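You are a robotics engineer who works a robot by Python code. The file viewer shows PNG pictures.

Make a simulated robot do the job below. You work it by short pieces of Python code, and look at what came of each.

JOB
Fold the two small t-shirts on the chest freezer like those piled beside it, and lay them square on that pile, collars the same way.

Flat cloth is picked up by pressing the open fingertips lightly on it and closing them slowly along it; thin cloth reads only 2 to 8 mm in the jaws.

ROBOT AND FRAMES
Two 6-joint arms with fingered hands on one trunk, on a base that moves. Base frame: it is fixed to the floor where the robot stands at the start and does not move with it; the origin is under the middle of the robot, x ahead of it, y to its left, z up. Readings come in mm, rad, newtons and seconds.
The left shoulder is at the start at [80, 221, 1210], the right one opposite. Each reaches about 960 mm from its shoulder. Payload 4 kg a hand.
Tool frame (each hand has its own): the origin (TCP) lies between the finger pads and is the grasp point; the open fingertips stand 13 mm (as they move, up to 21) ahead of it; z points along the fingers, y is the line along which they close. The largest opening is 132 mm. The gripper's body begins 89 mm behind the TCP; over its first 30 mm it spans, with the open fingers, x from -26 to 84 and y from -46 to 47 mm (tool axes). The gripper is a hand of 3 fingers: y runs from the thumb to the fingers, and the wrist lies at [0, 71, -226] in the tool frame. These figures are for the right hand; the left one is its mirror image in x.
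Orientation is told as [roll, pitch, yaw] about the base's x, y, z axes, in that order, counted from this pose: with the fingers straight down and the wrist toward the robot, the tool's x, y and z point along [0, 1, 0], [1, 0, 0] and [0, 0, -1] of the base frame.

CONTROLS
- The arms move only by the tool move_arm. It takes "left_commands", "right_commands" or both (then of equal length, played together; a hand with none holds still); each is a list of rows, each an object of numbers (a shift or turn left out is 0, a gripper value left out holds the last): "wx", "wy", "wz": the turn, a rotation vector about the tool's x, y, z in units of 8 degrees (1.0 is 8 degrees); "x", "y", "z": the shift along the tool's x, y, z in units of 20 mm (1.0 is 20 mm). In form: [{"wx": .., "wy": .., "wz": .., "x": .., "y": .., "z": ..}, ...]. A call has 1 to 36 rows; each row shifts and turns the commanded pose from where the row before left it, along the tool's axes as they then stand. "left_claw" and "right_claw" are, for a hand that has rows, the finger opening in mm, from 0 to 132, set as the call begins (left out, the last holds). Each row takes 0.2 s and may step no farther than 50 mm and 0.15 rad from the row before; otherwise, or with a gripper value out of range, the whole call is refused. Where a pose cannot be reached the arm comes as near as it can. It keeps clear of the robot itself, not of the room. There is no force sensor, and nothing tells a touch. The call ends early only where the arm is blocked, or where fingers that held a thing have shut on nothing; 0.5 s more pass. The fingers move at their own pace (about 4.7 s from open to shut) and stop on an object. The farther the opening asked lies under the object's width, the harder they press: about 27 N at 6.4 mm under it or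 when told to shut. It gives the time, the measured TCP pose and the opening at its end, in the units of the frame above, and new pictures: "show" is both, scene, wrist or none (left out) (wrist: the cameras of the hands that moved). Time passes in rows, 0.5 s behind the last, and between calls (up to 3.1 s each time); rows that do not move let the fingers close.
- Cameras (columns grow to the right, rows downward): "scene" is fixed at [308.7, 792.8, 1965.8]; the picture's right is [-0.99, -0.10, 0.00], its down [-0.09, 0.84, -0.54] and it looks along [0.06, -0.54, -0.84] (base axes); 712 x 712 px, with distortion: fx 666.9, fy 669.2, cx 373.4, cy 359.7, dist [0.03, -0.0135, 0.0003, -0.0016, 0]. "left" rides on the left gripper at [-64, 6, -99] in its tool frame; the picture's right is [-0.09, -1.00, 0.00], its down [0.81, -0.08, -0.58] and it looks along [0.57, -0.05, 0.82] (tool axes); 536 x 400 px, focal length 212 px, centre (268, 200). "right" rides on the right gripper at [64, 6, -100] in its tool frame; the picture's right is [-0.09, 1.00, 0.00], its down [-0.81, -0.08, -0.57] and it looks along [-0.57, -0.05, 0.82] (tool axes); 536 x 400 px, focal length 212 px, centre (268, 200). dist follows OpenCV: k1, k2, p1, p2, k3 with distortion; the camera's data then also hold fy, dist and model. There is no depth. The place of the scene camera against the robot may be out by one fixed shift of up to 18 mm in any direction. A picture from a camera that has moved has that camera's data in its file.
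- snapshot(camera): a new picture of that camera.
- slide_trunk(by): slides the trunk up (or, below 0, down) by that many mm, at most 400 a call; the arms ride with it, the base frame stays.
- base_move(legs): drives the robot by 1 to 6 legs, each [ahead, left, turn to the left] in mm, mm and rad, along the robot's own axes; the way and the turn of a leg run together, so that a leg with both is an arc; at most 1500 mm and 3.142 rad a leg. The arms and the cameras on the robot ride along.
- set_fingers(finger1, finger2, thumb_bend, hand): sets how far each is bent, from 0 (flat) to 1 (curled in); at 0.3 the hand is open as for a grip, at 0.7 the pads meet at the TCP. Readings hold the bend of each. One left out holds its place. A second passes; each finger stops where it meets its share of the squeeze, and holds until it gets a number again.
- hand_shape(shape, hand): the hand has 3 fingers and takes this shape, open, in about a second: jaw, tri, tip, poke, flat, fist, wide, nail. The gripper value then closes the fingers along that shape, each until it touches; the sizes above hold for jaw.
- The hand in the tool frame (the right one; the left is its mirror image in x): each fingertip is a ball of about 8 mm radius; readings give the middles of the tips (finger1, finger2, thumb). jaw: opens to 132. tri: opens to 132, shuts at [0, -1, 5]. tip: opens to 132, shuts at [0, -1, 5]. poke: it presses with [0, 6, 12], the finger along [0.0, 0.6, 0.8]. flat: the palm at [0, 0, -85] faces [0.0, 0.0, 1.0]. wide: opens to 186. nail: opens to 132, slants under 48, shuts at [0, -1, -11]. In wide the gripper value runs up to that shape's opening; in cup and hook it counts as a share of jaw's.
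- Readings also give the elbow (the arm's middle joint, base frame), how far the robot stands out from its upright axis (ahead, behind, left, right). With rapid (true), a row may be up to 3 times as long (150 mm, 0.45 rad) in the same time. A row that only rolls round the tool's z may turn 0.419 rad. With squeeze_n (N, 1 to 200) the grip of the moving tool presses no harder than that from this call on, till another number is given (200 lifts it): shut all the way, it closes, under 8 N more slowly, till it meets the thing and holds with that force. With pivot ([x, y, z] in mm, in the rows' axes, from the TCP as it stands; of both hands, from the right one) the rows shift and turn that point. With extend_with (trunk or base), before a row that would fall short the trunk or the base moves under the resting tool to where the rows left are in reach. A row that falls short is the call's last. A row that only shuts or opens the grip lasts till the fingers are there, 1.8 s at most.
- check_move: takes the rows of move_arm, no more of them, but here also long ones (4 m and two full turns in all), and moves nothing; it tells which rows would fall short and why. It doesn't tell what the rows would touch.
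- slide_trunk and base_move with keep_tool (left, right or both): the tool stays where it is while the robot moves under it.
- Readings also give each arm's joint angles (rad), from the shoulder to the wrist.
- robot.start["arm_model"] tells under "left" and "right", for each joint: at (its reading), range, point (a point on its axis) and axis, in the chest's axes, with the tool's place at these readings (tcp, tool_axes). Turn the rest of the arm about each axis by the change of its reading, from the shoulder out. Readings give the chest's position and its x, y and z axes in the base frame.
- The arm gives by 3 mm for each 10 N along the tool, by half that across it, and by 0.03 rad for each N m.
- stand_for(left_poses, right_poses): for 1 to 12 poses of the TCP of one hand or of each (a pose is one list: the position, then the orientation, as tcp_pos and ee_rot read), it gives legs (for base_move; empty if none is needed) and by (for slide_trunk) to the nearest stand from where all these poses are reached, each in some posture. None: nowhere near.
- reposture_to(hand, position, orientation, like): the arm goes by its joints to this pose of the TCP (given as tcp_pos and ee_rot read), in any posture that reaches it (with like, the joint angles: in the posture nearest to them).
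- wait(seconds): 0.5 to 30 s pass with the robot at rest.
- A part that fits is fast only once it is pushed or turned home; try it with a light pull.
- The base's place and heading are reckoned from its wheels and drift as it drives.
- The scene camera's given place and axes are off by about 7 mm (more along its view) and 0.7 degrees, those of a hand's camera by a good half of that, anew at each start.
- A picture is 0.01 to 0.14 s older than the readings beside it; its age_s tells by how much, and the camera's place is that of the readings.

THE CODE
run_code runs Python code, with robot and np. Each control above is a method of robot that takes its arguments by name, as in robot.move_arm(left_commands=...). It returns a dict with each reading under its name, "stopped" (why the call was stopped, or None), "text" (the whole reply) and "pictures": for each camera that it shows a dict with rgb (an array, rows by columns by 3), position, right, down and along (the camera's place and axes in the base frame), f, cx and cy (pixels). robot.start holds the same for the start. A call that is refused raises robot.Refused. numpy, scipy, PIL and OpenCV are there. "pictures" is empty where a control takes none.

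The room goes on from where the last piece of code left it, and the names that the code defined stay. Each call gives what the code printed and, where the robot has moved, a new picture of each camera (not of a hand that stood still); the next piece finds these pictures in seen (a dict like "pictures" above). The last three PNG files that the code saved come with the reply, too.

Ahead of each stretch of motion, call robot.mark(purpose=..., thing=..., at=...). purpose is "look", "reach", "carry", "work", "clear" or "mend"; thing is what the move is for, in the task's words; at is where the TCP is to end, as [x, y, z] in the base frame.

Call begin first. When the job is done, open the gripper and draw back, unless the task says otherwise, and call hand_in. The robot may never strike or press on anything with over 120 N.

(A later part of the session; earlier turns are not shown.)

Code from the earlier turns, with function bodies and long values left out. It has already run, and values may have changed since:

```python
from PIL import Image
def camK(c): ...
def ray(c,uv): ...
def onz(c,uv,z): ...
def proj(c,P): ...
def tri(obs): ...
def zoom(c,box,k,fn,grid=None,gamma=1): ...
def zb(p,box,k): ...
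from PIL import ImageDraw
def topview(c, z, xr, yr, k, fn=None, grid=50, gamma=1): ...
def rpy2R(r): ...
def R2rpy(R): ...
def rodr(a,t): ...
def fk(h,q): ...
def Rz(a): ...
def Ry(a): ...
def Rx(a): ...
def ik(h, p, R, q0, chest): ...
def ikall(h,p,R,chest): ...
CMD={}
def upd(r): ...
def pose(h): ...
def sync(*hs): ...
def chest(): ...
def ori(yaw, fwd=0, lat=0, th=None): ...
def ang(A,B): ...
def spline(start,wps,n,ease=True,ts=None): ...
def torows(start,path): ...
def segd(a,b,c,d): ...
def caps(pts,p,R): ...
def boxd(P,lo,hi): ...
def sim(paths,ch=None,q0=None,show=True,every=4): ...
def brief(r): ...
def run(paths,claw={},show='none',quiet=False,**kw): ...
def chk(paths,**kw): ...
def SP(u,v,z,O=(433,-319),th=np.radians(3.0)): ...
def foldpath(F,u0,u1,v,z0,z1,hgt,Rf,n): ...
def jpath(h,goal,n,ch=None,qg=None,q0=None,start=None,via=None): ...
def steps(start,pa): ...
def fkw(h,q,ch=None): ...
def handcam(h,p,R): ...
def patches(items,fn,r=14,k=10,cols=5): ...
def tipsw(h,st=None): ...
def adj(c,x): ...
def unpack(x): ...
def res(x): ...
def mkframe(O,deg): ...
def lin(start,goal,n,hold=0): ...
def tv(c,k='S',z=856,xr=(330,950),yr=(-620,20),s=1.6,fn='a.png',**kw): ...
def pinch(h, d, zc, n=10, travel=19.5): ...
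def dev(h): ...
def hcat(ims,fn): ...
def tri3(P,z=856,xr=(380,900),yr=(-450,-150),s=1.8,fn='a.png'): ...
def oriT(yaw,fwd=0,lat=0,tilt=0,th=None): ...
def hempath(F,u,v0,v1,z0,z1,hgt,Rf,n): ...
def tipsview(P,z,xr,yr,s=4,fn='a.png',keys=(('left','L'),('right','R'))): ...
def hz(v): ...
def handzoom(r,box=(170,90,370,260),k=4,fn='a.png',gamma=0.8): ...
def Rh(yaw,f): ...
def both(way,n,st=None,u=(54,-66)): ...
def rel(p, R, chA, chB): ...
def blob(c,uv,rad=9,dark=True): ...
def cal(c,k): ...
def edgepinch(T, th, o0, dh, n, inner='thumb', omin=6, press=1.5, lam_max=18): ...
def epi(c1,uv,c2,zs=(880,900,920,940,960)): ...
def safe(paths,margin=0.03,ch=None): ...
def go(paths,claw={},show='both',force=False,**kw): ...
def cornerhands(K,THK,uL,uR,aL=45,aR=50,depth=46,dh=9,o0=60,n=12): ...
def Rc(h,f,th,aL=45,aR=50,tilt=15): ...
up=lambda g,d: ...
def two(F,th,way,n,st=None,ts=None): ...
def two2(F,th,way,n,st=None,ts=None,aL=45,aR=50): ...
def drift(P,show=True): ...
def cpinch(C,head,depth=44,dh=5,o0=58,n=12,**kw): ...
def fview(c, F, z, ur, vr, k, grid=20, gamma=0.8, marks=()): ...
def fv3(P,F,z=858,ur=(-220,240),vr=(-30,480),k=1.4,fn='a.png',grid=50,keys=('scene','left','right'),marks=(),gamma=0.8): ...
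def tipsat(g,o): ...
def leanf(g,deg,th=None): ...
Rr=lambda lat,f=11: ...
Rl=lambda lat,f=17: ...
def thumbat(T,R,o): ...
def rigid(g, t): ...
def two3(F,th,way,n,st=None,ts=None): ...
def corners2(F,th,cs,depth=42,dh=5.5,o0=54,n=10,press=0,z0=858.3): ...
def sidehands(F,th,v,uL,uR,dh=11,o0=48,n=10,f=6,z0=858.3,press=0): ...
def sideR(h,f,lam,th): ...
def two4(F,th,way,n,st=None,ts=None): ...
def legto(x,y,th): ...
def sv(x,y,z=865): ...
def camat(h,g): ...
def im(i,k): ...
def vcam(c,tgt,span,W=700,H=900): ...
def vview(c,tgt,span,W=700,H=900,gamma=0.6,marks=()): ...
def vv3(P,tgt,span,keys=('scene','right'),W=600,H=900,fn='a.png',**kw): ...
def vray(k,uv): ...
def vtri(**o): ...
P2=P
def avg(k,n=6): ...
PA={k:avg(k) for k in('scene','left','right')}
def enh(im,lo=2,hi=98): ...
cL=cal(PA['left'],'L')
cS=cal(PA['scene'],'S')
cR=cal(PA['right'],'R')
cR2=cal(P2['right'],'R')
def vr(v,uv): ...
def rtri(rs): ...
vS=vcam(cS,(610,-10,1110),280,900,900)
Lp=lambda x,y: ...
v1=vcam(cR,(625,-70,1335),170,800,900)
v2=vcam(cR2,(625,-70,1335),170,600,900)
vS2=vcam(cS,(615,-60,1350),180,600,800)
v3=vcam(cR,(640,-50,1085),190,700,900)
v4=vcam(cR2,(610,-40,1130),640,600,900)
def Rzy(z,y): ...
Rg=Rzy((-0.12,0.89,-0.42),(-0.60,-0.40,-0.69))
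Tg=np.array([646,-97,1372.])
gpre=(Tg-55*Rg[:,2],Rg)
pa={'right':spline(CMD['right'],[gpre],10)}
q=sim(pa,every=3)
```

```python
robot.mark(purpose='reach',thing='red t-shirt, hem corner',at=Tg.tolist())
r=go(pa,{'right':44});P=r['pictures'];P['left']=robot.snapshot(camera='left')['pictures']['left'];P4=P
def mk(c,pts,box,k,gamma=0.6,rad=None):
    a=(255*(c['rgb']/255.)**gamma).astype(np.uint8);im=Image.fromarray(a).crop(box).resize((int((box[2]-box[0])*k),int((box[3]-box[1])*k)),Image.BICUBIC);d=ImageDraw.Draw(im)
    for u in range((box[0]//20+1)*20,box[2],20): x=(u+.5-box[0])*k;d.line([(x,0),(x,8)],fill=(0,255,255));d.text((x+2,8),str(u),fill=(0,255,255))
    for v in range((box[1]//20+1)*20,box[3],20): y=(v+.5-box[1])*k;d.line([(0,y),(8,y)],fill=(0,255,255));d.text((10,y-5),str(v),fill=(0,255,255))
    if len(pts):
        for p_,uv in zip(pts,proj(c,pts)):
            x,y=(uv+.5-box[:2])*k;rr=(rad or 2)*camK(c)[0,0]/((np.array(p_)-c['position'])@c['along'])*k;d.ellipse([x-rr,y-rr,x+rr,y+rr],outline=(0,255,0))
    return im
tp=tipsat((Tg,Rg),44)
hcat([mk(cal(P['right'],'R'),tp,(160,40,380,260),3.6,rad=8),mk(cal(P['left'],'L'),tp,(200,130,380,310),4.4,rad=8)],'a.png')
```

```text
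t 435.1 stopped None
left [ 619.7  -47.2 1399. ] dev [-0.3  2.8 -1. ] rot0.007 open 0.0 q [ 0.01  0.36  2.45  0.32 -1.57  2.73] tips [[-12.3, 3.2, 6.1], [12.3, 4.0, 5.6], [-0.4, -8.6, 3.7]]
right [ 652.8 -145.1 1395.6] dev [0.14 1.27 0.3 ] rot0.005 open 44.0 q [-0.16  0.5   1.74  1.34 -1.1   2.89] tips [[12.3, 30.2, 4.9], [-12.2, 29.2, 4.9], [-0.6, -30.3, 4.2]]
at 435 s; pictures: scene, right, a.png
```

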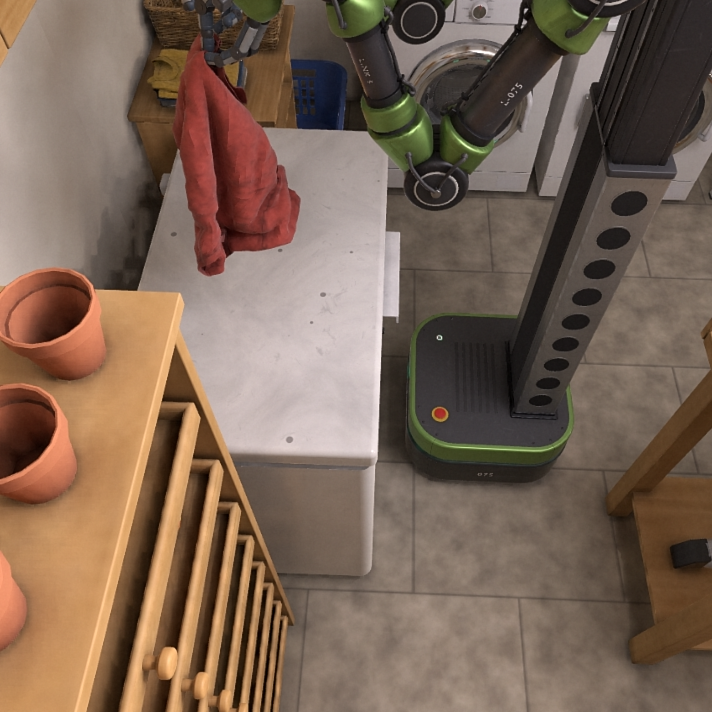

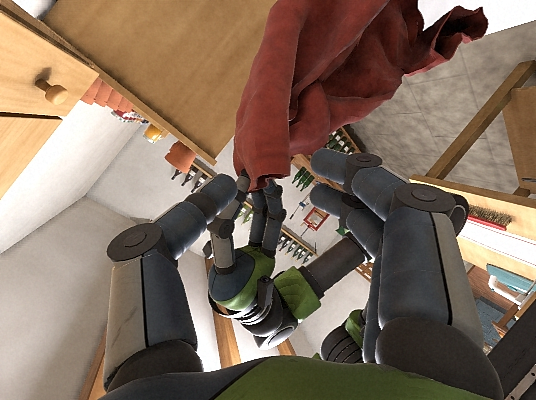

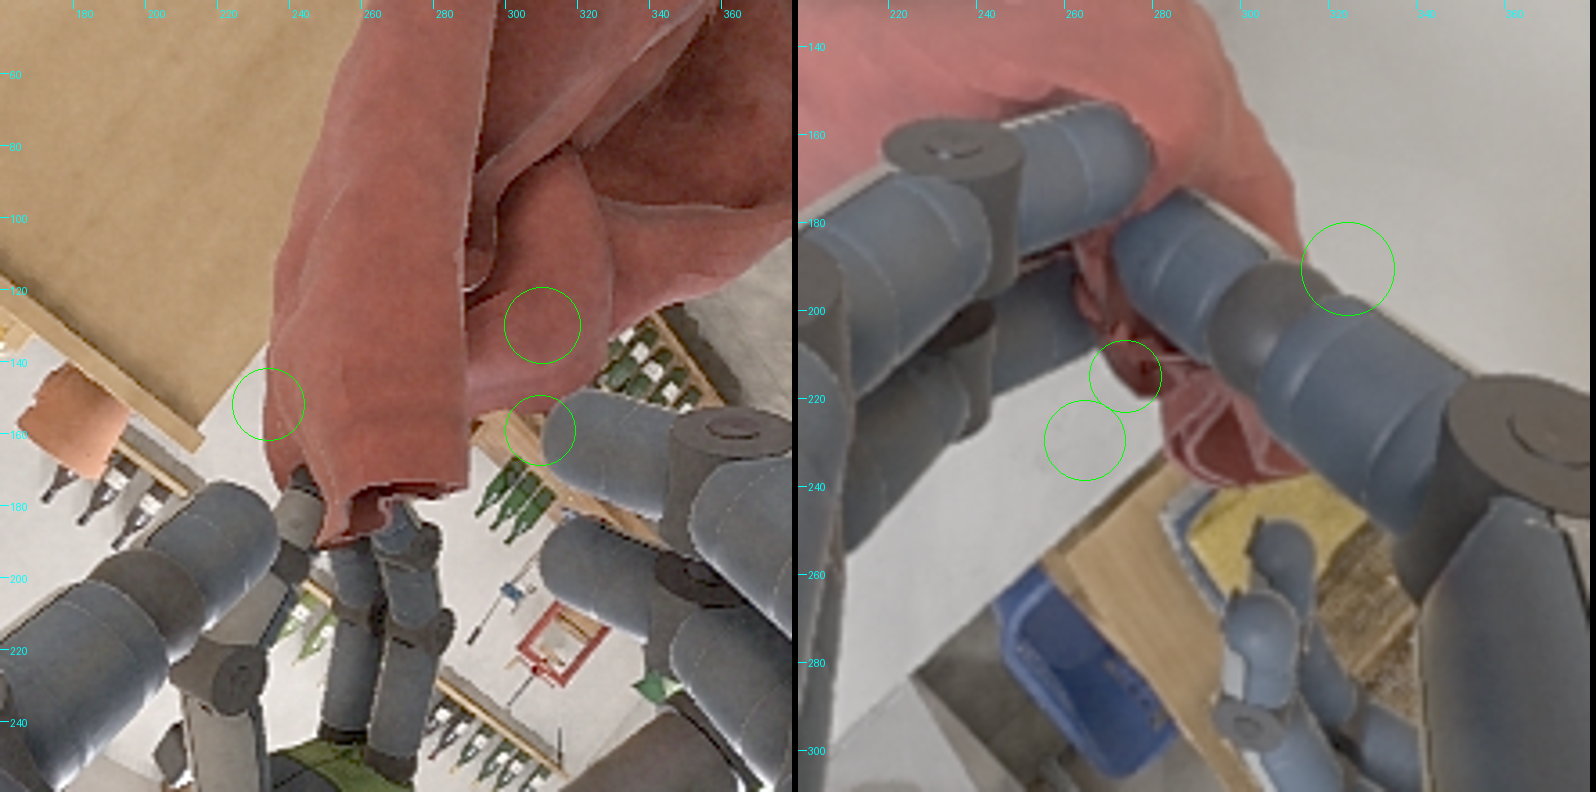

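```python
cR4=cal(P4['right'],'R');cL4=cal(P4['left'],'L')
print('c1',rtri([vr(v1,(368,182)),vr(v2,(303,187)),ray(cR4,(289,175))]))
print('R1',rtri([vr(v1,(515,60)),vr(v2,(462,80)),ray(cR4,(257.5,174))]))
print('R2',rtri([vr(v1,(515,60)),vr(v2,(462,80)),ray(cR4,(247,191))]))
for nm,p_ in(('c1',[623,-96,1378]),('R1',[649,-122,1386]),('seam',[649,-85,1344]),('crest',[663,-103,1375])): print(nm,proj(cR4,p_).round(),proj(cL4,p_).round())
hcat([mk(cR4,[],(225,120,315,210),9),mk(cL4,[],(250,180,340,270),9)],'a.png')
```

```text
c1 (array([ 622.,  -99., 1376.]), [0.5, 0.5, 0.9])
R1 (array([ 650., -110., 1393.]), [0.7, 0.2, 0.9])
R2 (array([ 649., -100., 1402.]), [3.3, 5.2, 8.3])
c1 [[285. 174.]] [[281. 230.]]
R1 [[271. 169.]] [[319. 237.]]
seam [[286. 119.]] [[277. 191.]]
crest [[257. 140.]] [[316. 207.]]
at 435 s; pictures: a.png
```

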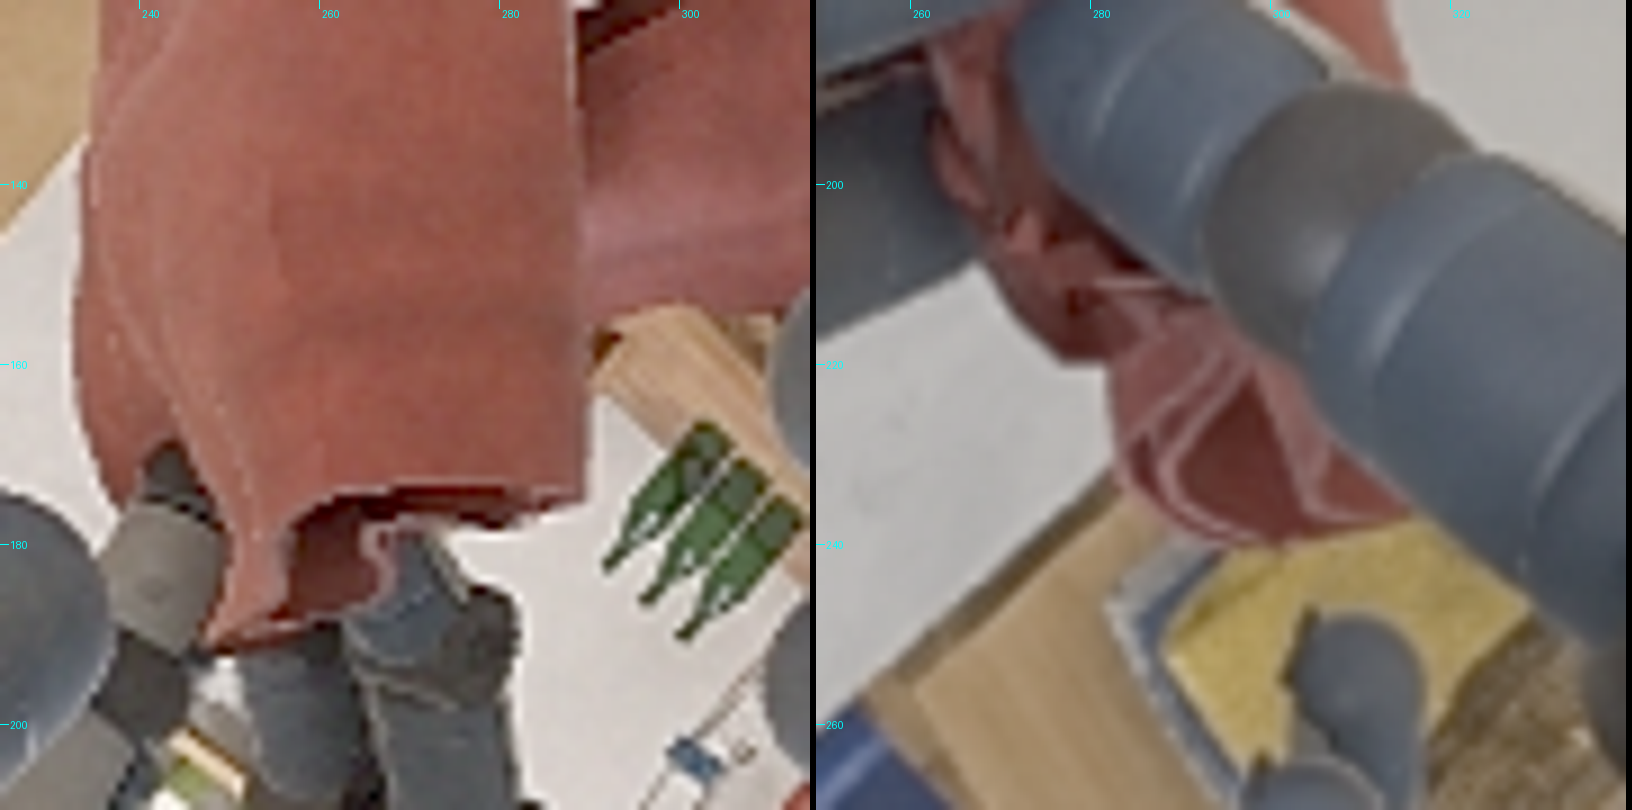

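```python
Tg2=Tg-2.5*Rg[:,1]-2*Rg[:,2]
pa={'right':spline(CMD['right'],[(Tg2,Rg)],6)}
r=go(pa,{'right':50},show='wrist');Pa=r['pictures']
r=go({'right':[(Tg2,Rg)]*8},{'right':0});P=r['pictures'];P['left']=robot.snapshot(camera='left')['pictures']['left']
hcat([mk(Pa['right'],[],(190,100,350,260),3.6),mk(P['right'],[],(190,100,350,260),3.6),mk(P['left'],[],(220,140,380,300),3.6)],'a.png')
```

```text
t 436.8 stopped None
left [ 619.7  -47.1 1399. ] dev [-0.3  2.9 -1. ] rot0.007 open 0.0 q [ 0.01  0.36  2.45  0.32 -1.57  2.73] tips [[-12.3, 3.2, 6.1], [12.3, 4.0, 5.6], [-0.4, -8.6, 3.7]]
right [ 647.8  -96.  1374.4] dev [ 0.06  1.78 -0.17] rot0.003 open 49.6 q [-0.26  0.48  1.69  1.3  -1.01  2.84] tips [[11.8, 33.5, 4.2], [-12.6, 32.5, 5.4], [0.4, -32.4, 4.0]]
t 441.2 stopped None
left [ 619.7  -47.2 1398.9] dev [-0.3  2.8 -1.1] rot0.007 open 0.0 q [ 0.01  0.36  2.45  0.32 -1.57  2.73] tips [[-12.3, 3.2, 6.1], [12.3, 4.0, 5.6], [-0.4, -8.6, 3.7]]
right [ 647.9  -96.  1374.3] dev [ 0.16  1.78 -0.27] rot0.004 open 0.0 q [-0.26  0.48  1.69  1.3  -1.01  2.84] tips [[12.1, 3.7, 6.6], [-12.3, 5.0, 5.6], [0.0, -9.0, 4.4]]
at 441 s; pictures: scene, right, a.png
```

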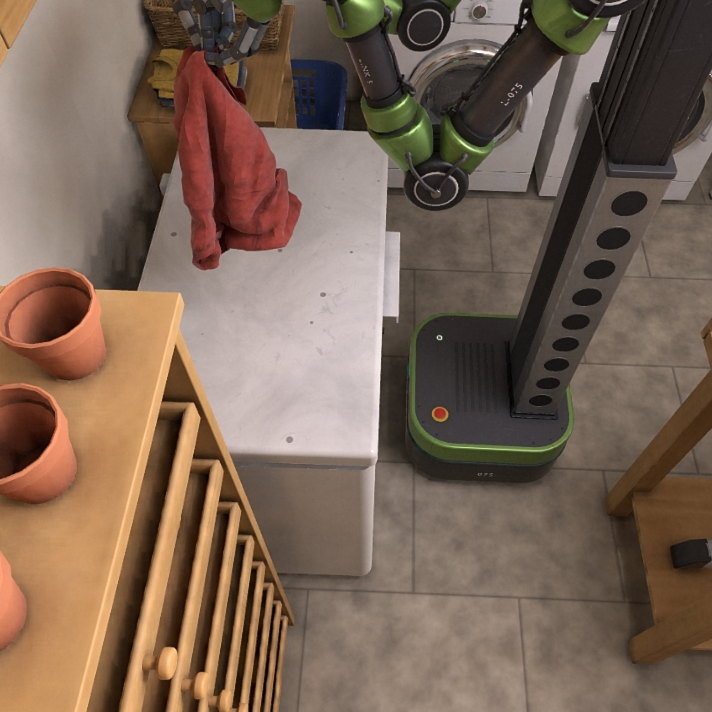

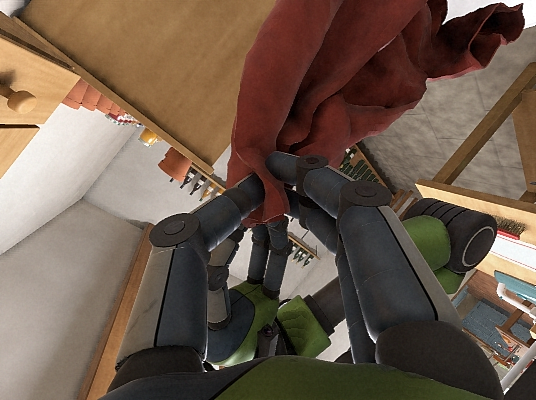

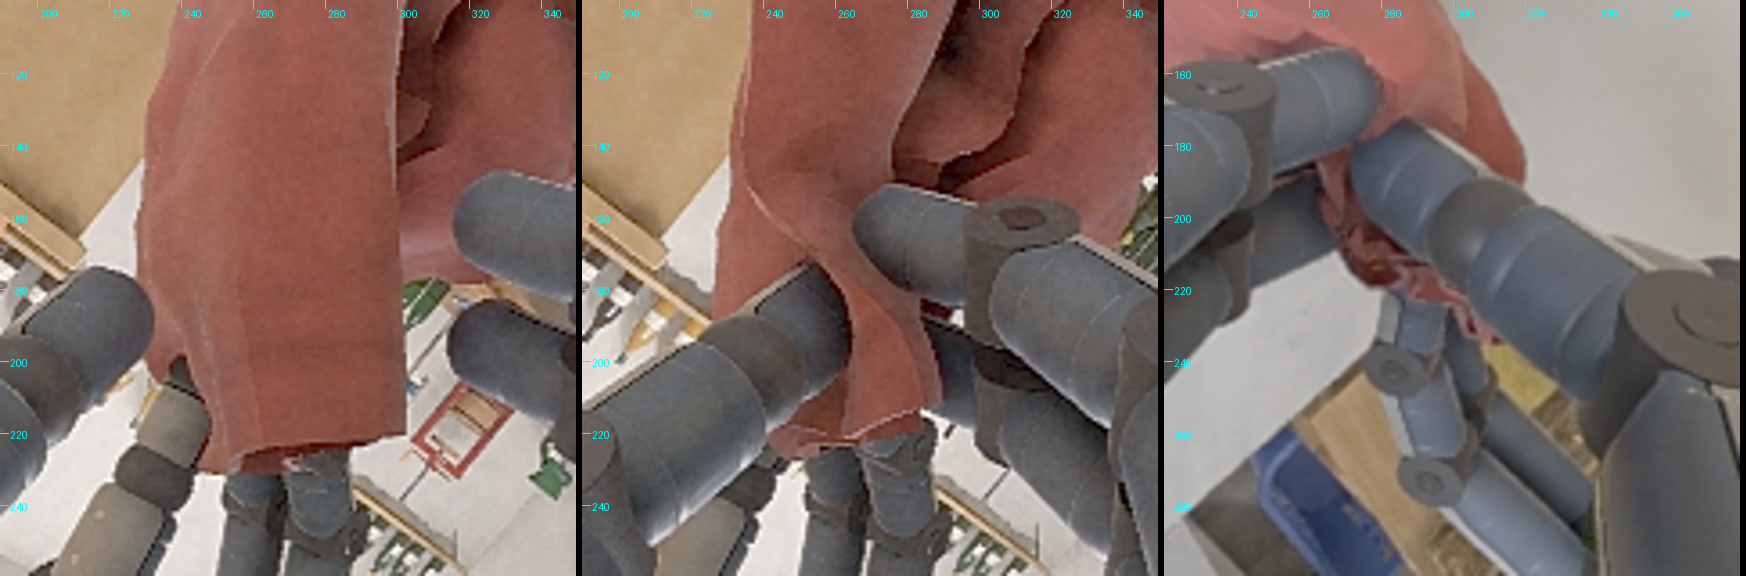

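```python
gl0=CMD['left'];gr0=CMD['right']
glE=(np.array([600,-130,1200.]),ori(105,18,-75))
grE=(np.array([640,-370,1400.]),ori(-150,25,38))
n=20
pl=[gl0]*4+spline(gl0,[(gl0[0]+[-18,30,15],gl0[1]),(np.array([580,15,1330.]),ori(130,32,-35)),glE],n)
pr=[gr0]*4+spline(gr0,[(gr0[0]+[0,-70,5],gr0[1]),grE],n-4)+[grE]*4
pa={'left':pl,'right':pr}
sim(pa,every=3);print(safe(pa))
c=camat('left',glE);print(c['position'].round(),proj(c,[[640,-370,1400],[640,-330,1150],[640,-370,900],[540,-330,1150],[720,-330,1150]]).round().tolist())
```

```text
0 | l [ 620  -50 1400] q[-0.    0.37  2.44  0.31 -1.57  2.73] e0 dq0.01 freezer327 | r [ 648  -98 1375] q[-0.25  0.49  1.67  1.31 -1.01  2.84] e0 dq0.01 freezer346  self21 
 3 | l [ 620  -50 1400] q[-0.    0.37  2.44  0.31 -1.57  2.73] e0 dq0.00 freezer327 | r [ 648  -98 1375] q[-0.25  0.49  1.67  1.31 -1.01  2.84] e0 dq0.00 freezer346  self21 
 6 | l [ 601  -19 1415] q[ 0.11  0.39  2.49  0.43 -1.65  2.73] e0 dq0.04 rack318 | r [ 648 -138 1377] q[-0.18  0.47  1.72  1.35 -1.08  2.84] e0 dq0.03 freezer342  self93 
 9 | l [ 589    1 1393] q[ 0.32  0.3   2.46  0.79 -1.53  2.71] e0 dq0.13 rack261 | r [ 648 -195 1382] q[-0.08  0.42  1.84  1.29 -1.14  2.92] e0 dq0.07 freezer335  self166 
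11 | l [ 582   12 1360] q[ 0.45  0.19  2.37  1.05 -1.43  2.6 ] e0 dq0.13 rack223 | r [ 647 -239 1386] q[-0.01  0.38  1.98  1.16 -1.18  3.  ] e3 dq0.06 freezer330  self220 !!
12 | l [ 580   14 1342] q[ 0.49  0.16  2.31  1.17 -1.4   2.53] e0 dq0.12 rack205 | r [ 646 -261 1388] q[ 0.02  0.37  2.03  1.12 -1.19  3.  ] e9 dq0.05 freezer328  self247 !!
13 | l [ 580   15 1326] q[ 0.52  0.13  2.24  1.29 -1.38  2.46] e0 dq0.12 rack189 | r [ 645 -282 1390] q[ 0.06  0.35  2.08  1.08 -1.21  3.  ] e14 dq0.05 freezer326  self270 !!
14 | l [ 580   11 1310] q[ 0.54  0.1   2.18  1.4  -1.37  2.37] e0 dq0.11 rack178 | r [ 644 -301 1392] q[ 0.09  0.33  2.12  1.05 -1.22  3.  ] e19 dq0.05 freezer325  self289 !!
15 | l [ 581    2 1295] q[ 0.54  0.08  2.11  1.5  -1.36  2.29] e0 dq0.10 rack171 | r [ 643 -319 1394] q[ 0.12  0.32  2.16  1.01 -1.24  3.  ] e23 dq0.04 freezer324  self302 !!
16 | l [ 582  -11 1280] q[ 0.53  0.06  2.04  1.59 -1.35  2.21] e0 dq0.09 rack168 | r [ 642 -336 1396] q[ 0.14  0.31  2.2   0.97 -1.25  3.  ] e26 dq0.04 freezer323  self309 !!
17 | l [ 584  -27 1266] q[ 0.5   0.04  1.97  1.67 -1.35  2.13] e0 dq0.08 rack170 | r [ 641 -349 1397] q[ 0.16  0.3   2.23  0.94 -1.26  3.  ] e28 dq0.03 freezer323  self313 !!
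18 | l [ 586  -45 1252] q[ 0.46  0.03  1.9   1.74 -1.35  2.05] e0 dq0.08 rack175 | r [ 641 -361 1399] q[ 0.17  0.3   2.25  0.91 -1.27  3.  ] e30 dq0.03 freezer323  self312 !!
19 | l [ 589  -64 1239] q[ 0.42  0.02  1.84  1.81 -1.35  1.98] e0 dq0.07 rack183 | r [ 640 -370 1400] q[ 0.18  0.29  2.27  0.88 -1.28  3.  ] e31 dq0.02 freezer323  self309 !!
20 | l [ 592  -83 1227] q[ 0.38  0.02  1.77  1.87 -1.35  1.91] e0 dq0.07 rack192 | r [ 640 -370 1400] q[ 0.18  0.29  2.27  0.88 -1.28  3.  ] e31 dq0.00 freezer323  self299 !!
21 | l [ 595 -101 1217] q[ 0.34  0.03  1.71  1.92 -1.35  1.85] e0 dq0.06 rack203 | r [ 640 -370 1400] q[ 0.18  0.29  2.27  0.88 -1.28  3.  ] e31 dq0.00 freezer323  self289 !!
22 | l [ 597 -116 1207] q[ 0.3   0.04  1.65  1.97 -1.36  1.79] e0 dq0.06 rack214 | r [ 640 -370 1400] q[ 0.18  0.29  2.27  0.88 -1.28  3.  ] e31 dq0.00 freezer323  self281 !!
23 | l [ 600 -130 1200] q[ 0.27  0.04  1.59  2.   -1.36  1.74] e0 dq0.05 rack224 | r [ 640 -370 1400] q[ 0.18  0.29  2.27  0.88 -1.28  3.  ] e31 dq0.00 freezer323  self275 !!
right row 10 e0.0 [-0.05  0.4   1.91  1.21 -1.16  2.98]
False
[ 620.  -14. 1208.] [[412.0, 193.0], [261.0, 136.0], [128.0, 89.0], [240.0, 200.0], [280.0, 80.0]]
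at 441 s; pictures: none, as the robot has not moved
```

```python
glE=(np.array([610,-130,1200.]),ori(105,10,-75))
grE=(np.array([640,-370,1400.]),ori(-130,20,40))
pl=[gl0]*4+spline(gl0,[(gl0[0]+[-18,30,15],gl0[1]),(np.array([585,5,1330.]),ori(130,28,-35)),glE],n)
pr=[gr0]*4+spline(gr0,[(gr0[0]+[0,-70,5],gr0[1]),grE],n-4)+[grE]*4
pa={'left':pl,'right':pr}
sim(pa,every=4);ok=safe(pa);print(ok)
```

```text
0 | l [ 620  -50 1400] q[-0.    0.37  2.44  0.31 -1.57  2.73] e0 dq0.01 freezer327 | r [ 648  -98 1375] q[-0.25  0.49  1.67  1.31 -1.01  2.84] e0 dq0.01 freezer346  self21 
 4 | l [ 613  -39 1407] q[ 0.04  0.38  2.46  0.35 -1.6   2.73] e0 dq0.04 freezer328 | r [ 648 -108 1375] q[-0.23  0.48  1.69  1.32 -1.03  2.84] e0 dq0.02 freezer345  self43 
 8 | l [ 594   -8 1403] q[ 0.25  0.35  2.46  0.68 -1.59  2.74] e0 dq0.12 rack278 | r [ 648 -171 1380] q[-0.11  0.45  1.75  1.38 -1.13  2.85] e0 dq0.04 freezer339  self133 
12 | l [ 585    5 1338] q[ 0.47  0.19  2.27  1.18 -1.44  2.57] e0 dq0.12 rack198 | r [ 646 -256 1387] q[ 0.02  0.41  1.97  1.21 -1.26  2.91] e0 dq0.05 freezer334  self232 
16 | l [ 589  -22 1277] q[ 0.5   0.12  1.97  1.6  -1.41  2.25] e0 dq0.09 rack155 | r [ 642 -333 1396] q[ 0.15  0.4   2.12  1.12 -1.38  2.89] e0 dq0.03 freezer332  self297 
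20 | l [ 601  -88 1226] q[ 0.36  0.12  1.66  1.87 -1.44  1.97] e0 dq0.08 rack178 | r [ 640 -370 1400] q[ 0.21  0.4   2.18  1.08 -1.43  2.87] e0 dq0.00 freezer333  self294 
23 | l [ 610 -130 1200] q[ 0.27  0.16  1.46  1.99 -1.48  1.81] e0 dq0.06 rack210 | r [ 640 -370 1400] q[ 0.21  0.4   2.18  1.08 -1.43  2.87] e0 dq0.00 freezer333  self274 
True
at 441 s; pictures: none, as the robot has not moved
```

```python
pa={'left':[gl0]*2+pl,'right':[gr0]*2+pr}
robot.mark(purpose='reach',thing='red t-shirt, other hem corner',at=[610,-130,1200])
r=go(pa,{'left':40});P=r['pictures'];P5=P
vv3(P,(630,-340,1170),580,keys=('scene','left'),W=700,H=1100)
```

```text
t 448.0 stopped None
left [ 609.4 -128.  1199.1] dev [-0.6  2.  -0.9] rot0.003 open 40.0 q [ 0.27  0.15  1.47  2.   -1.48  1.81] tips [[-11.5, 27.9, 5.2], [11.6, 28.3, 4.7], [-0.1, -29.6, 4.1]]
right [ 639.5 -368.5 1401.2] dev [-0.5  1.5  1.2] rot0.007 open 0.0 q [ 0.21  0.41  2.2   1.07 -1.44  2.88] tips [[12.1, 3.7, 6.6], [-12.3, 5.0, 5.6], [-0.3, -8.5, 4.2]]
at 448 s; pictures: scene, right, left, a.png
```

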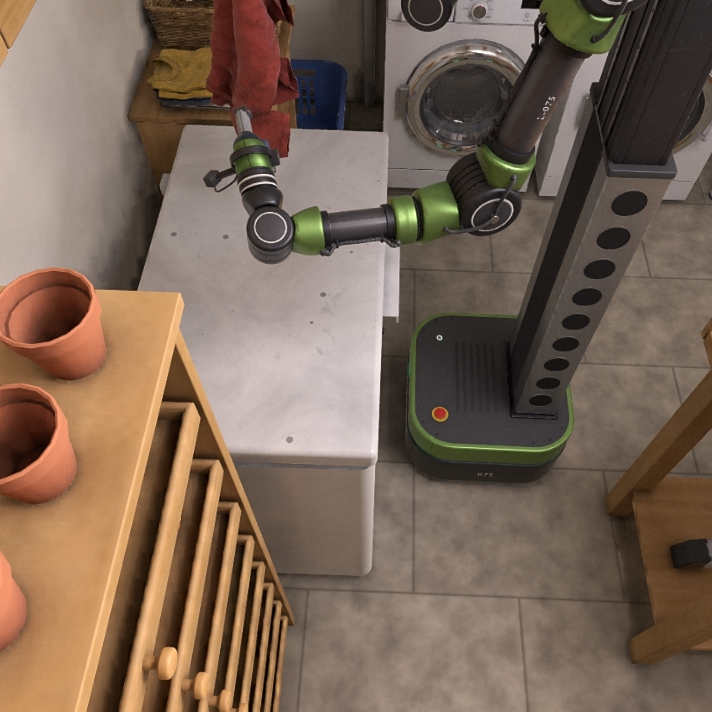

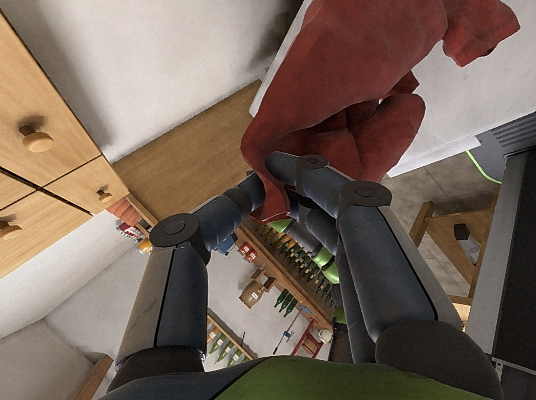

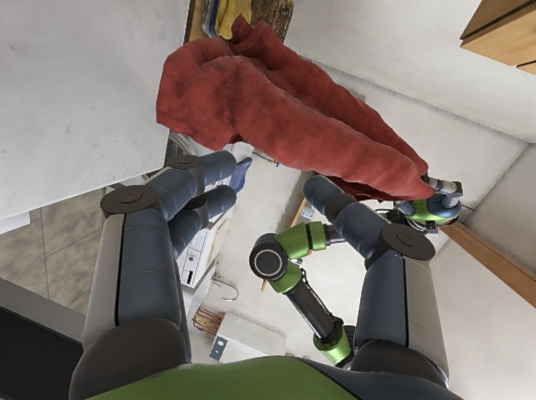

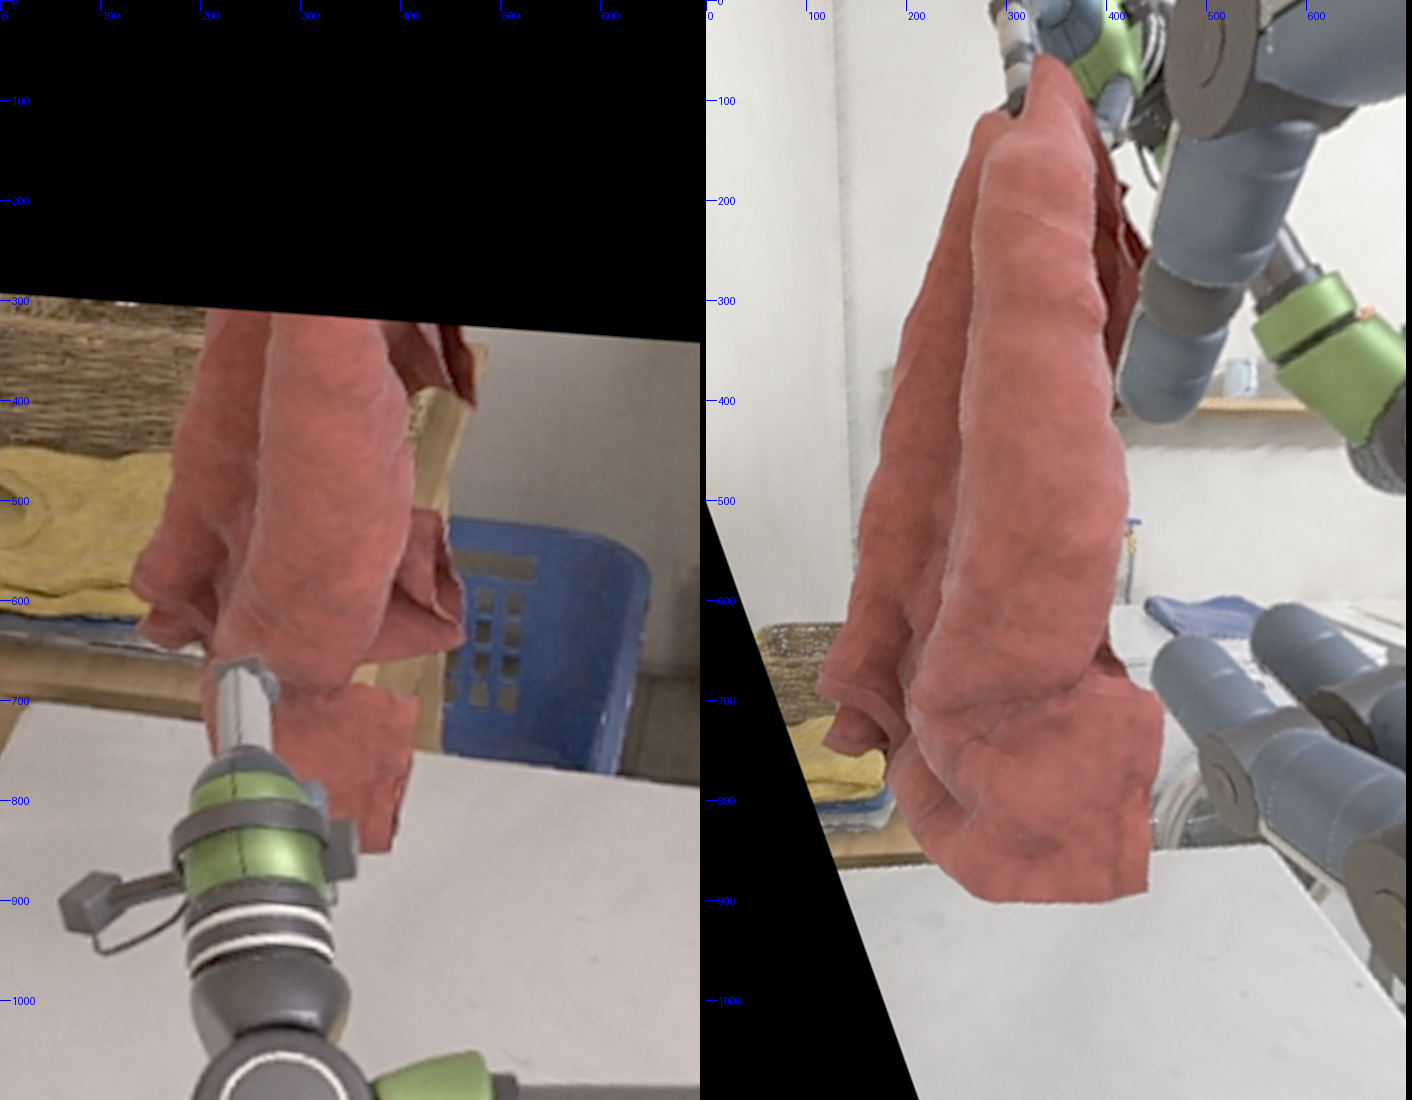

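```python
PA={k:avg(k,4) for k in('scene','left','right')}
hcat([mk(PA['scene'],[],(195,0,315,120),6,0.55),mk(PA['right'],[],(230,0,480,230),3.4,0.5)],'a.png')
hcat([mk(PA['left'],[],(290,140,450,230),8,0.5)],'b.png')
```

```text
at 451 s; pictures: a.png, b.png
```

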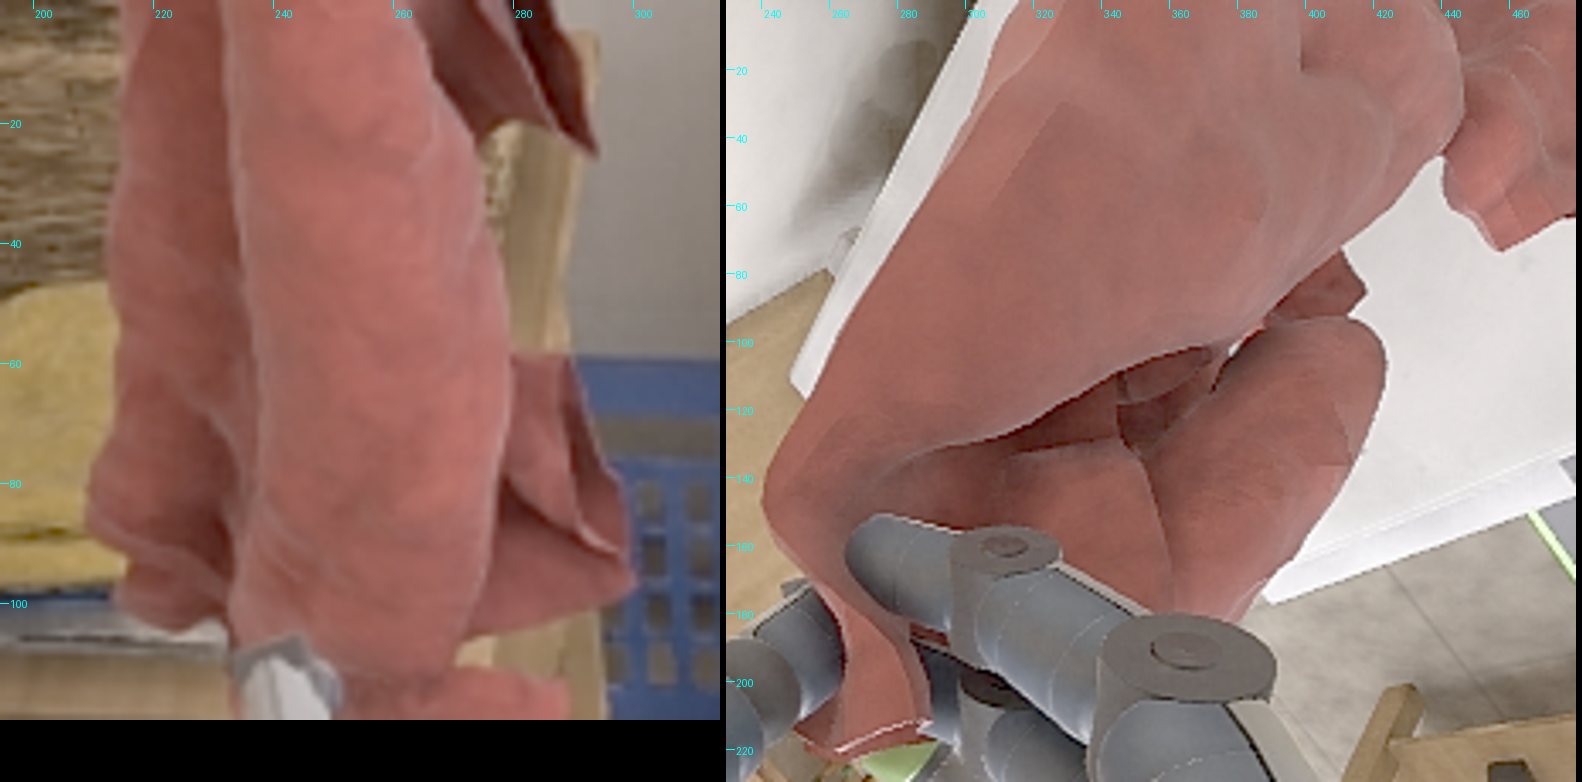

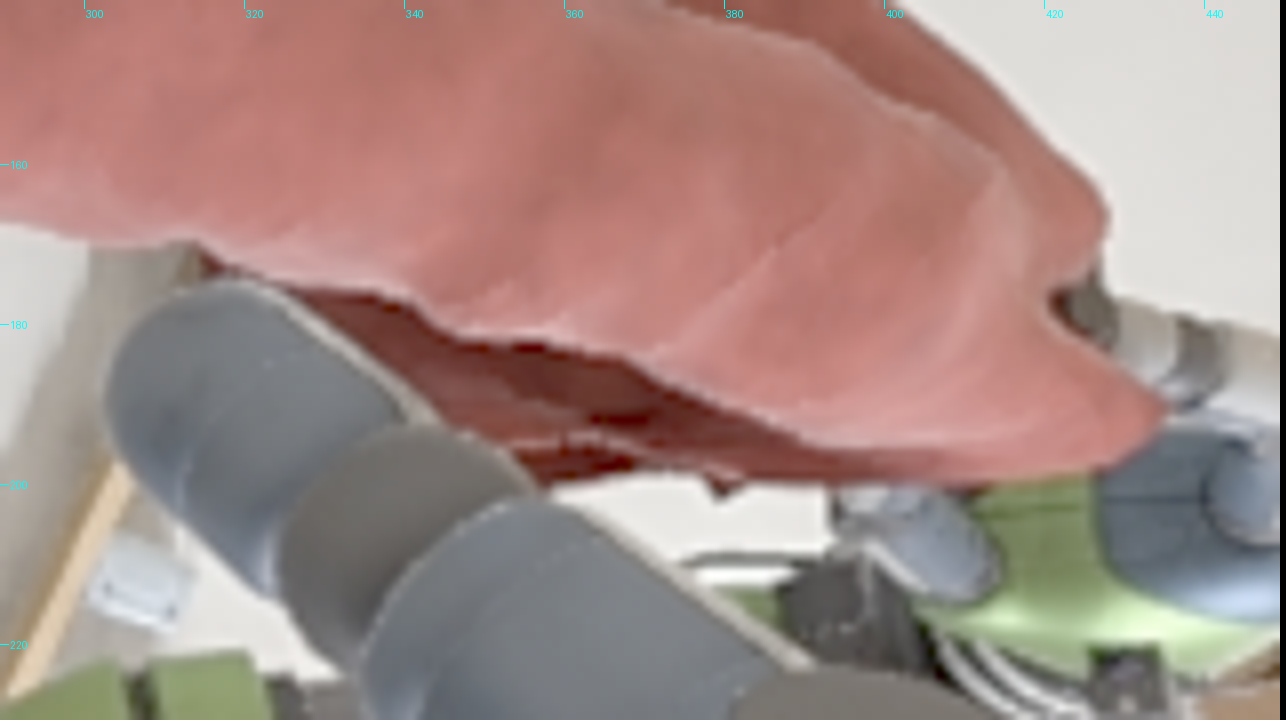

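```python
cL=cal(PA['left'],'L');cS=cal(PA['scene'],'S');cR=cal(PA['right'],'R')
for uv in [(413,93),(423,105),(412,136),(395,93)]:
    print(uv,tri([(cS,(294,26)),(cR,uv)]))
o,d=ray(cS,(294,26));d=d/np.linalg.norm(d)
for z in range(1180,1300,20):
    p_=o+d*(z-o[2])/d[2];print(p_.round(),proj(cR,p_).round(),proj(cL,p_).round())
```

```text
(413, 93) (array([ 594.19, -384.38, 1235.02]), [20.175374832195203, 20.175374832195253])
(423, 105) (array([ 587.05, -384.57, 1235.65]), [13.231085111306664, 13.23108511130658])
(412, 136) (array([ 575.68, -367.68, 1247.9 ]), [5.876463592115521, 5.876463592115424])
(395, 93) (array([ 598.21, -376.22, 1240.16]), [25.856559956624967, 25.856559956624924])
[ 595. -481. 1180.] [[635. -25.]] [[284. 152.]]
[ 588. -448. 1200.] [[552.  41.]] [[290. 160.]]
[ 581. -416. 1220.] [[489.  91.]] [[298. 170.]]
[ 573. -384. 1240.] [[440. 130.]] [[306. 181.]]
[ 566. -352. 1260.] [[401. 161.]] [[316. 193.]]
[ 559. -319. 1280.] [[369. 187.]] [[327. 209.]]
at 451 s; pictures: none, as the robot has not moved
```

```python
gl0=CMD['left'];gr0=CMD['right']
grE=(np.array([760,-370,1370.]),ori(-135,24,38))
glE=(np.array([560,-300,1215.]),Rzy((0.90,-0.40,-0.15),(-0.15,0,-1)))
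pl=spline(gl0,[(np.array([565,-175,1205.]),Rzy((0.6,-0.78,-0.2),(-0.2,0.1,-1))),glE],13)
pr=spline(gr0,[grE],11)+[grE]*2
pa={'left':pl,'right':pr}
sim(pa,every=3);ok=safe(pa);print(ok)
c=camat('left',glE);print(c['position'].round(),proj(c,[[760,-370,1370],[690,-370,1220],[700,-370,1050]]).round().tolist())
```

```text
0 | l [ 604 -132 1200] q[ 0.27  0.11  1.52  2.   -1.44  1.8 ] e0 dq0.04 rack216 | r [ 647 -370 1398] q[ 0.2   0.41  2.16  1.07 -1.42  2.86] e0 dq0.03 freezer333  self272 
 3 | l [ 577 -151 1203] q[ 0.22 -0.08  1.73  2.03 -1.26  1.65] e0 dq0.08 rack263 | r [ 679 -370 1390] q[ 0.19  0.44  2.07  1.04 -1.37  2.82] e0 dq0.04 freezer338  self266 
 6 | l [ 563 -190 1206] q[ 0.02 -0.27  1.88  2.18 -0.91  1.3 ] e0 dq0.14 freezer276 | r [ 721 -370 1380] q[ 0.17  0.48  1.94  1.01 -1.29  2.76] e0 dq0.04 freezer345  self255 
 9 | l [ 561 -250 1211] q[-0.39 -0.33  1.93  2.82 -0.53  0.46] e0 dq0.37 freezer275 | r [ 753 -370 1372] q[ 0.15  0.53  1.84  0.99 -1.23  2.72] e0 dq0.03 wall326  self219 
10 | l [ 560 -270 1213] q[-0.44 -0.32  1.93  2.86 -0.49  0.37] e15 dq0.09 freezer280 | r [ 760 -370 1370] q[ 0.15  0.53  1.82  0.99 -1.22  2.71] e0 dq0.02 wall320  self193 !!
11 | l [ 560 -287 1214] q[-0.47 -0.3   1.93  2.86 -0.46  0.34] e29 dq0.03 freezer285 | r [ 760 -370 1370] q[ 0.15  0.53  1.82  0.99 -1.22  2.71] e0 dq0.00 wall320  self171 !!
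12 | l [ 560 -300 1215] q[-0.49 -0.28  1.93  2.86 -0.44  0.32] e40 dq0.02 freezer289 | r [ 760 -370 1370] q[ 0.15  0.53  1.82  0.99 -1.22  2.71] e0 dq0.00 wall320  self154 !!
left row 10 e14.7 [-0.44 -0.32  1.93  2.86 -0.49  0.37]
False
[ 495. -200. 1220.] [[410.0, 122.0], [289.0, 135.0], [153.0, 102.0]]
at 451 s; pictures: none, as the robot has not moved
```

```python
vv3(PA,(630,-340,1170),580,keys=('scene','left'),W=700,H=1100,fn='b.png')
print(vtri(scene=(392,852),left=(440,890)),vtri(scene=(418,700),left=(455,705)),vtri(scene=(132,585),left=(112,688)),vtri(scene=(140,630),left=(118,742)))
M,Mi=mkframe((425,-270),3.5)
ch=list(chest());ch[2]-=90;ch=tuple(ch)
st={h:up(CMD[h],-90) for h in CMD}
wr=[(np.array([510,-385,1330.]),ori(-128,28,40)),(np.array([545,-388,1270.]),ori(-130,25,38)),(np.array([640,-392,1150.]),ori(-135,20,32)),(np.array([750,-393,1010.]),ori(-138,22,25)),(np.array([828,-390,915.]),ori(-140,28,18))]
pr=spline(st['right'],wr,30)
pl=spline(st['left'],[(np.array([690,-150,1030.]),ori(115,15,-20))],30)
sim({'left':pl,'right':pr},ch=ch,every=3)
```

```text
(array([ 590., -284., 1016.]), [0.5, 0.5]) (array([ 582., -309., 1099.]), [3.8, 3.8]) (array([ 779., -404., 1076.]), [0.5, 0.5]) (array([ 780., -416., 1035.]), [0.3, 0.3])
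 0 | l [ 611 -130 1109] q[ 0.27  0.16  1.47  1.98 -1.47  1.82] e0 dq0.02 freezer198 | r [ 618 -372 1315] q[ 0.22  0.37  2.26  1.08 -1.45  2.9 ] e0 dq0.07 freezer241  self278 
 3 | l [ 617 -132 1103] q[ 0.26  0.16  1.49  1.91 -1.45  1.83] e0 dq0.02 freezer208 | r [ 551 -378 1326] q[ 0.28  0.26  2.5   1.11 -1.49  2.97] e0 dq0.07 freezer238  self299 
 5 | l [ 622 -133 1098] q[ 0.25  0.17  1.51  1.85 -1.44  1.83] e0 dq0.03 freezer215 | r [ 519 -382 1330] q[ 0.33  0.22  2.57  1.17 -1.5   2.97] e9 dq0.05 freezer240  self313 !!
 6 | l [ 624 -134 1096] q[ 0.25  0.17  1.52  1.82 -1.43  1.84] e0 dq0.03 rack218 | r [ 511 -384 1330] q[ 0.35  0.2   2.57  1.21 -1.5   2.94] e17 dq0.04 freezer241  self317 !!
 7 | l [ 627 -134 1093] q[ 0.24  0.17  1.53  1.79 -1.42  1.84] e0 dq0.03 rack220 | r [ 511 -386 1328] q[ 0.35  0.19  2.57  1.21 -1.49  2.93] e17 dq0.01 freezer241  self318 !!
 8 | l [ 630 -135 1090] q[ 0.23  0.17  1.54  1.75 -1.41  1.85] e0 dq0.04 rack223 | r [ 522 -387 1308] q[ 0.33  0.14  2.57  1.15 -1.47  2.88] e6 dq0.06 freezer245  self305 !!
 9 | l [ 633 -136 1087] q[ 0.22  0.18  1.55  1.71 -1.4   1.86] e0 dq0.04 rack226 | r [ 539 -388 1280] q[ 0.3   0.09  2.52  1.12 -1.43  2.8 ] e0 dq0.08 freezer250  self288 
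12 | l [ 643 -138 1077] q[ 0.2   0.19  1.58  1.59 -1.36  1.88] e0 dq0.04 freezer237 | r [ 587 -390 1214] q[ 0.25  0.09  2.3   1.07 -1.36  2.65] e0 dq0.08 freezer251  self252 
15 | l [ 653 -141 1067] q[ 0.16  0.2   1.61  1.45 -1.33  1.91] e0 dq0.05 freezer236 | r [ 641 -392 1149] q[ 0.21  0.14  2.05  1.02 -1.28  2.52] e0 dq0.09 freezer244  self225 
18 | l [ 663 -143 1057] q[ 0.12  0.22  1.62  1.32 -1.3   1.95] e0 dq0.05 freezer235 | r [ 691 -393 1084] q[ 0.17  0.18  1.81  1.01 -1.14  2.35] e0 dq0.08 freezer240  self212 
21 | l [ 673 -146 1047] q[ 0.08  0.23  1.63  1.19 -1.28  1.98] e0 dq0.04 freezer234 | r [ 738 -393 1025] q[ 0.14  0.26  1.54  1.04 -1.01  2.18] e0 dq0.09 freezer219  self214 
24 | l [ 681 -148 1039] q[ 0.04  0.25  1.63  1.08 -1.26  2.01] e0 dq0.04 freezer234 | r [ 779 -392  974] q[ 0.11  0.34  1.29  1.1  -0.85  1.97] e0 dq0.08 freezer169  self216 
27 | l [ 687 -149 1033] q[ 0.01  0.27  1.62  0.99 -1.25  2.03] e0 dq0.03 freezer234 | r [ 812 -391  935] q[ 0.09  0.43  1.03  1.23 -0.72  1.73] e0 dq0.09 freezer129  self220 
29 | l [ 690 -150 1030] q[-0.01  0.27  1.61  0.94 -1.24  2.04] e0 dq0.02 freezer232 | r [ 828 -390  915] q[ 0.07  0.5   0.86  1.35 -0.66  1.57] e0 dq0.08 freezer109  self220
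at 451 s; pictures: b.png
```

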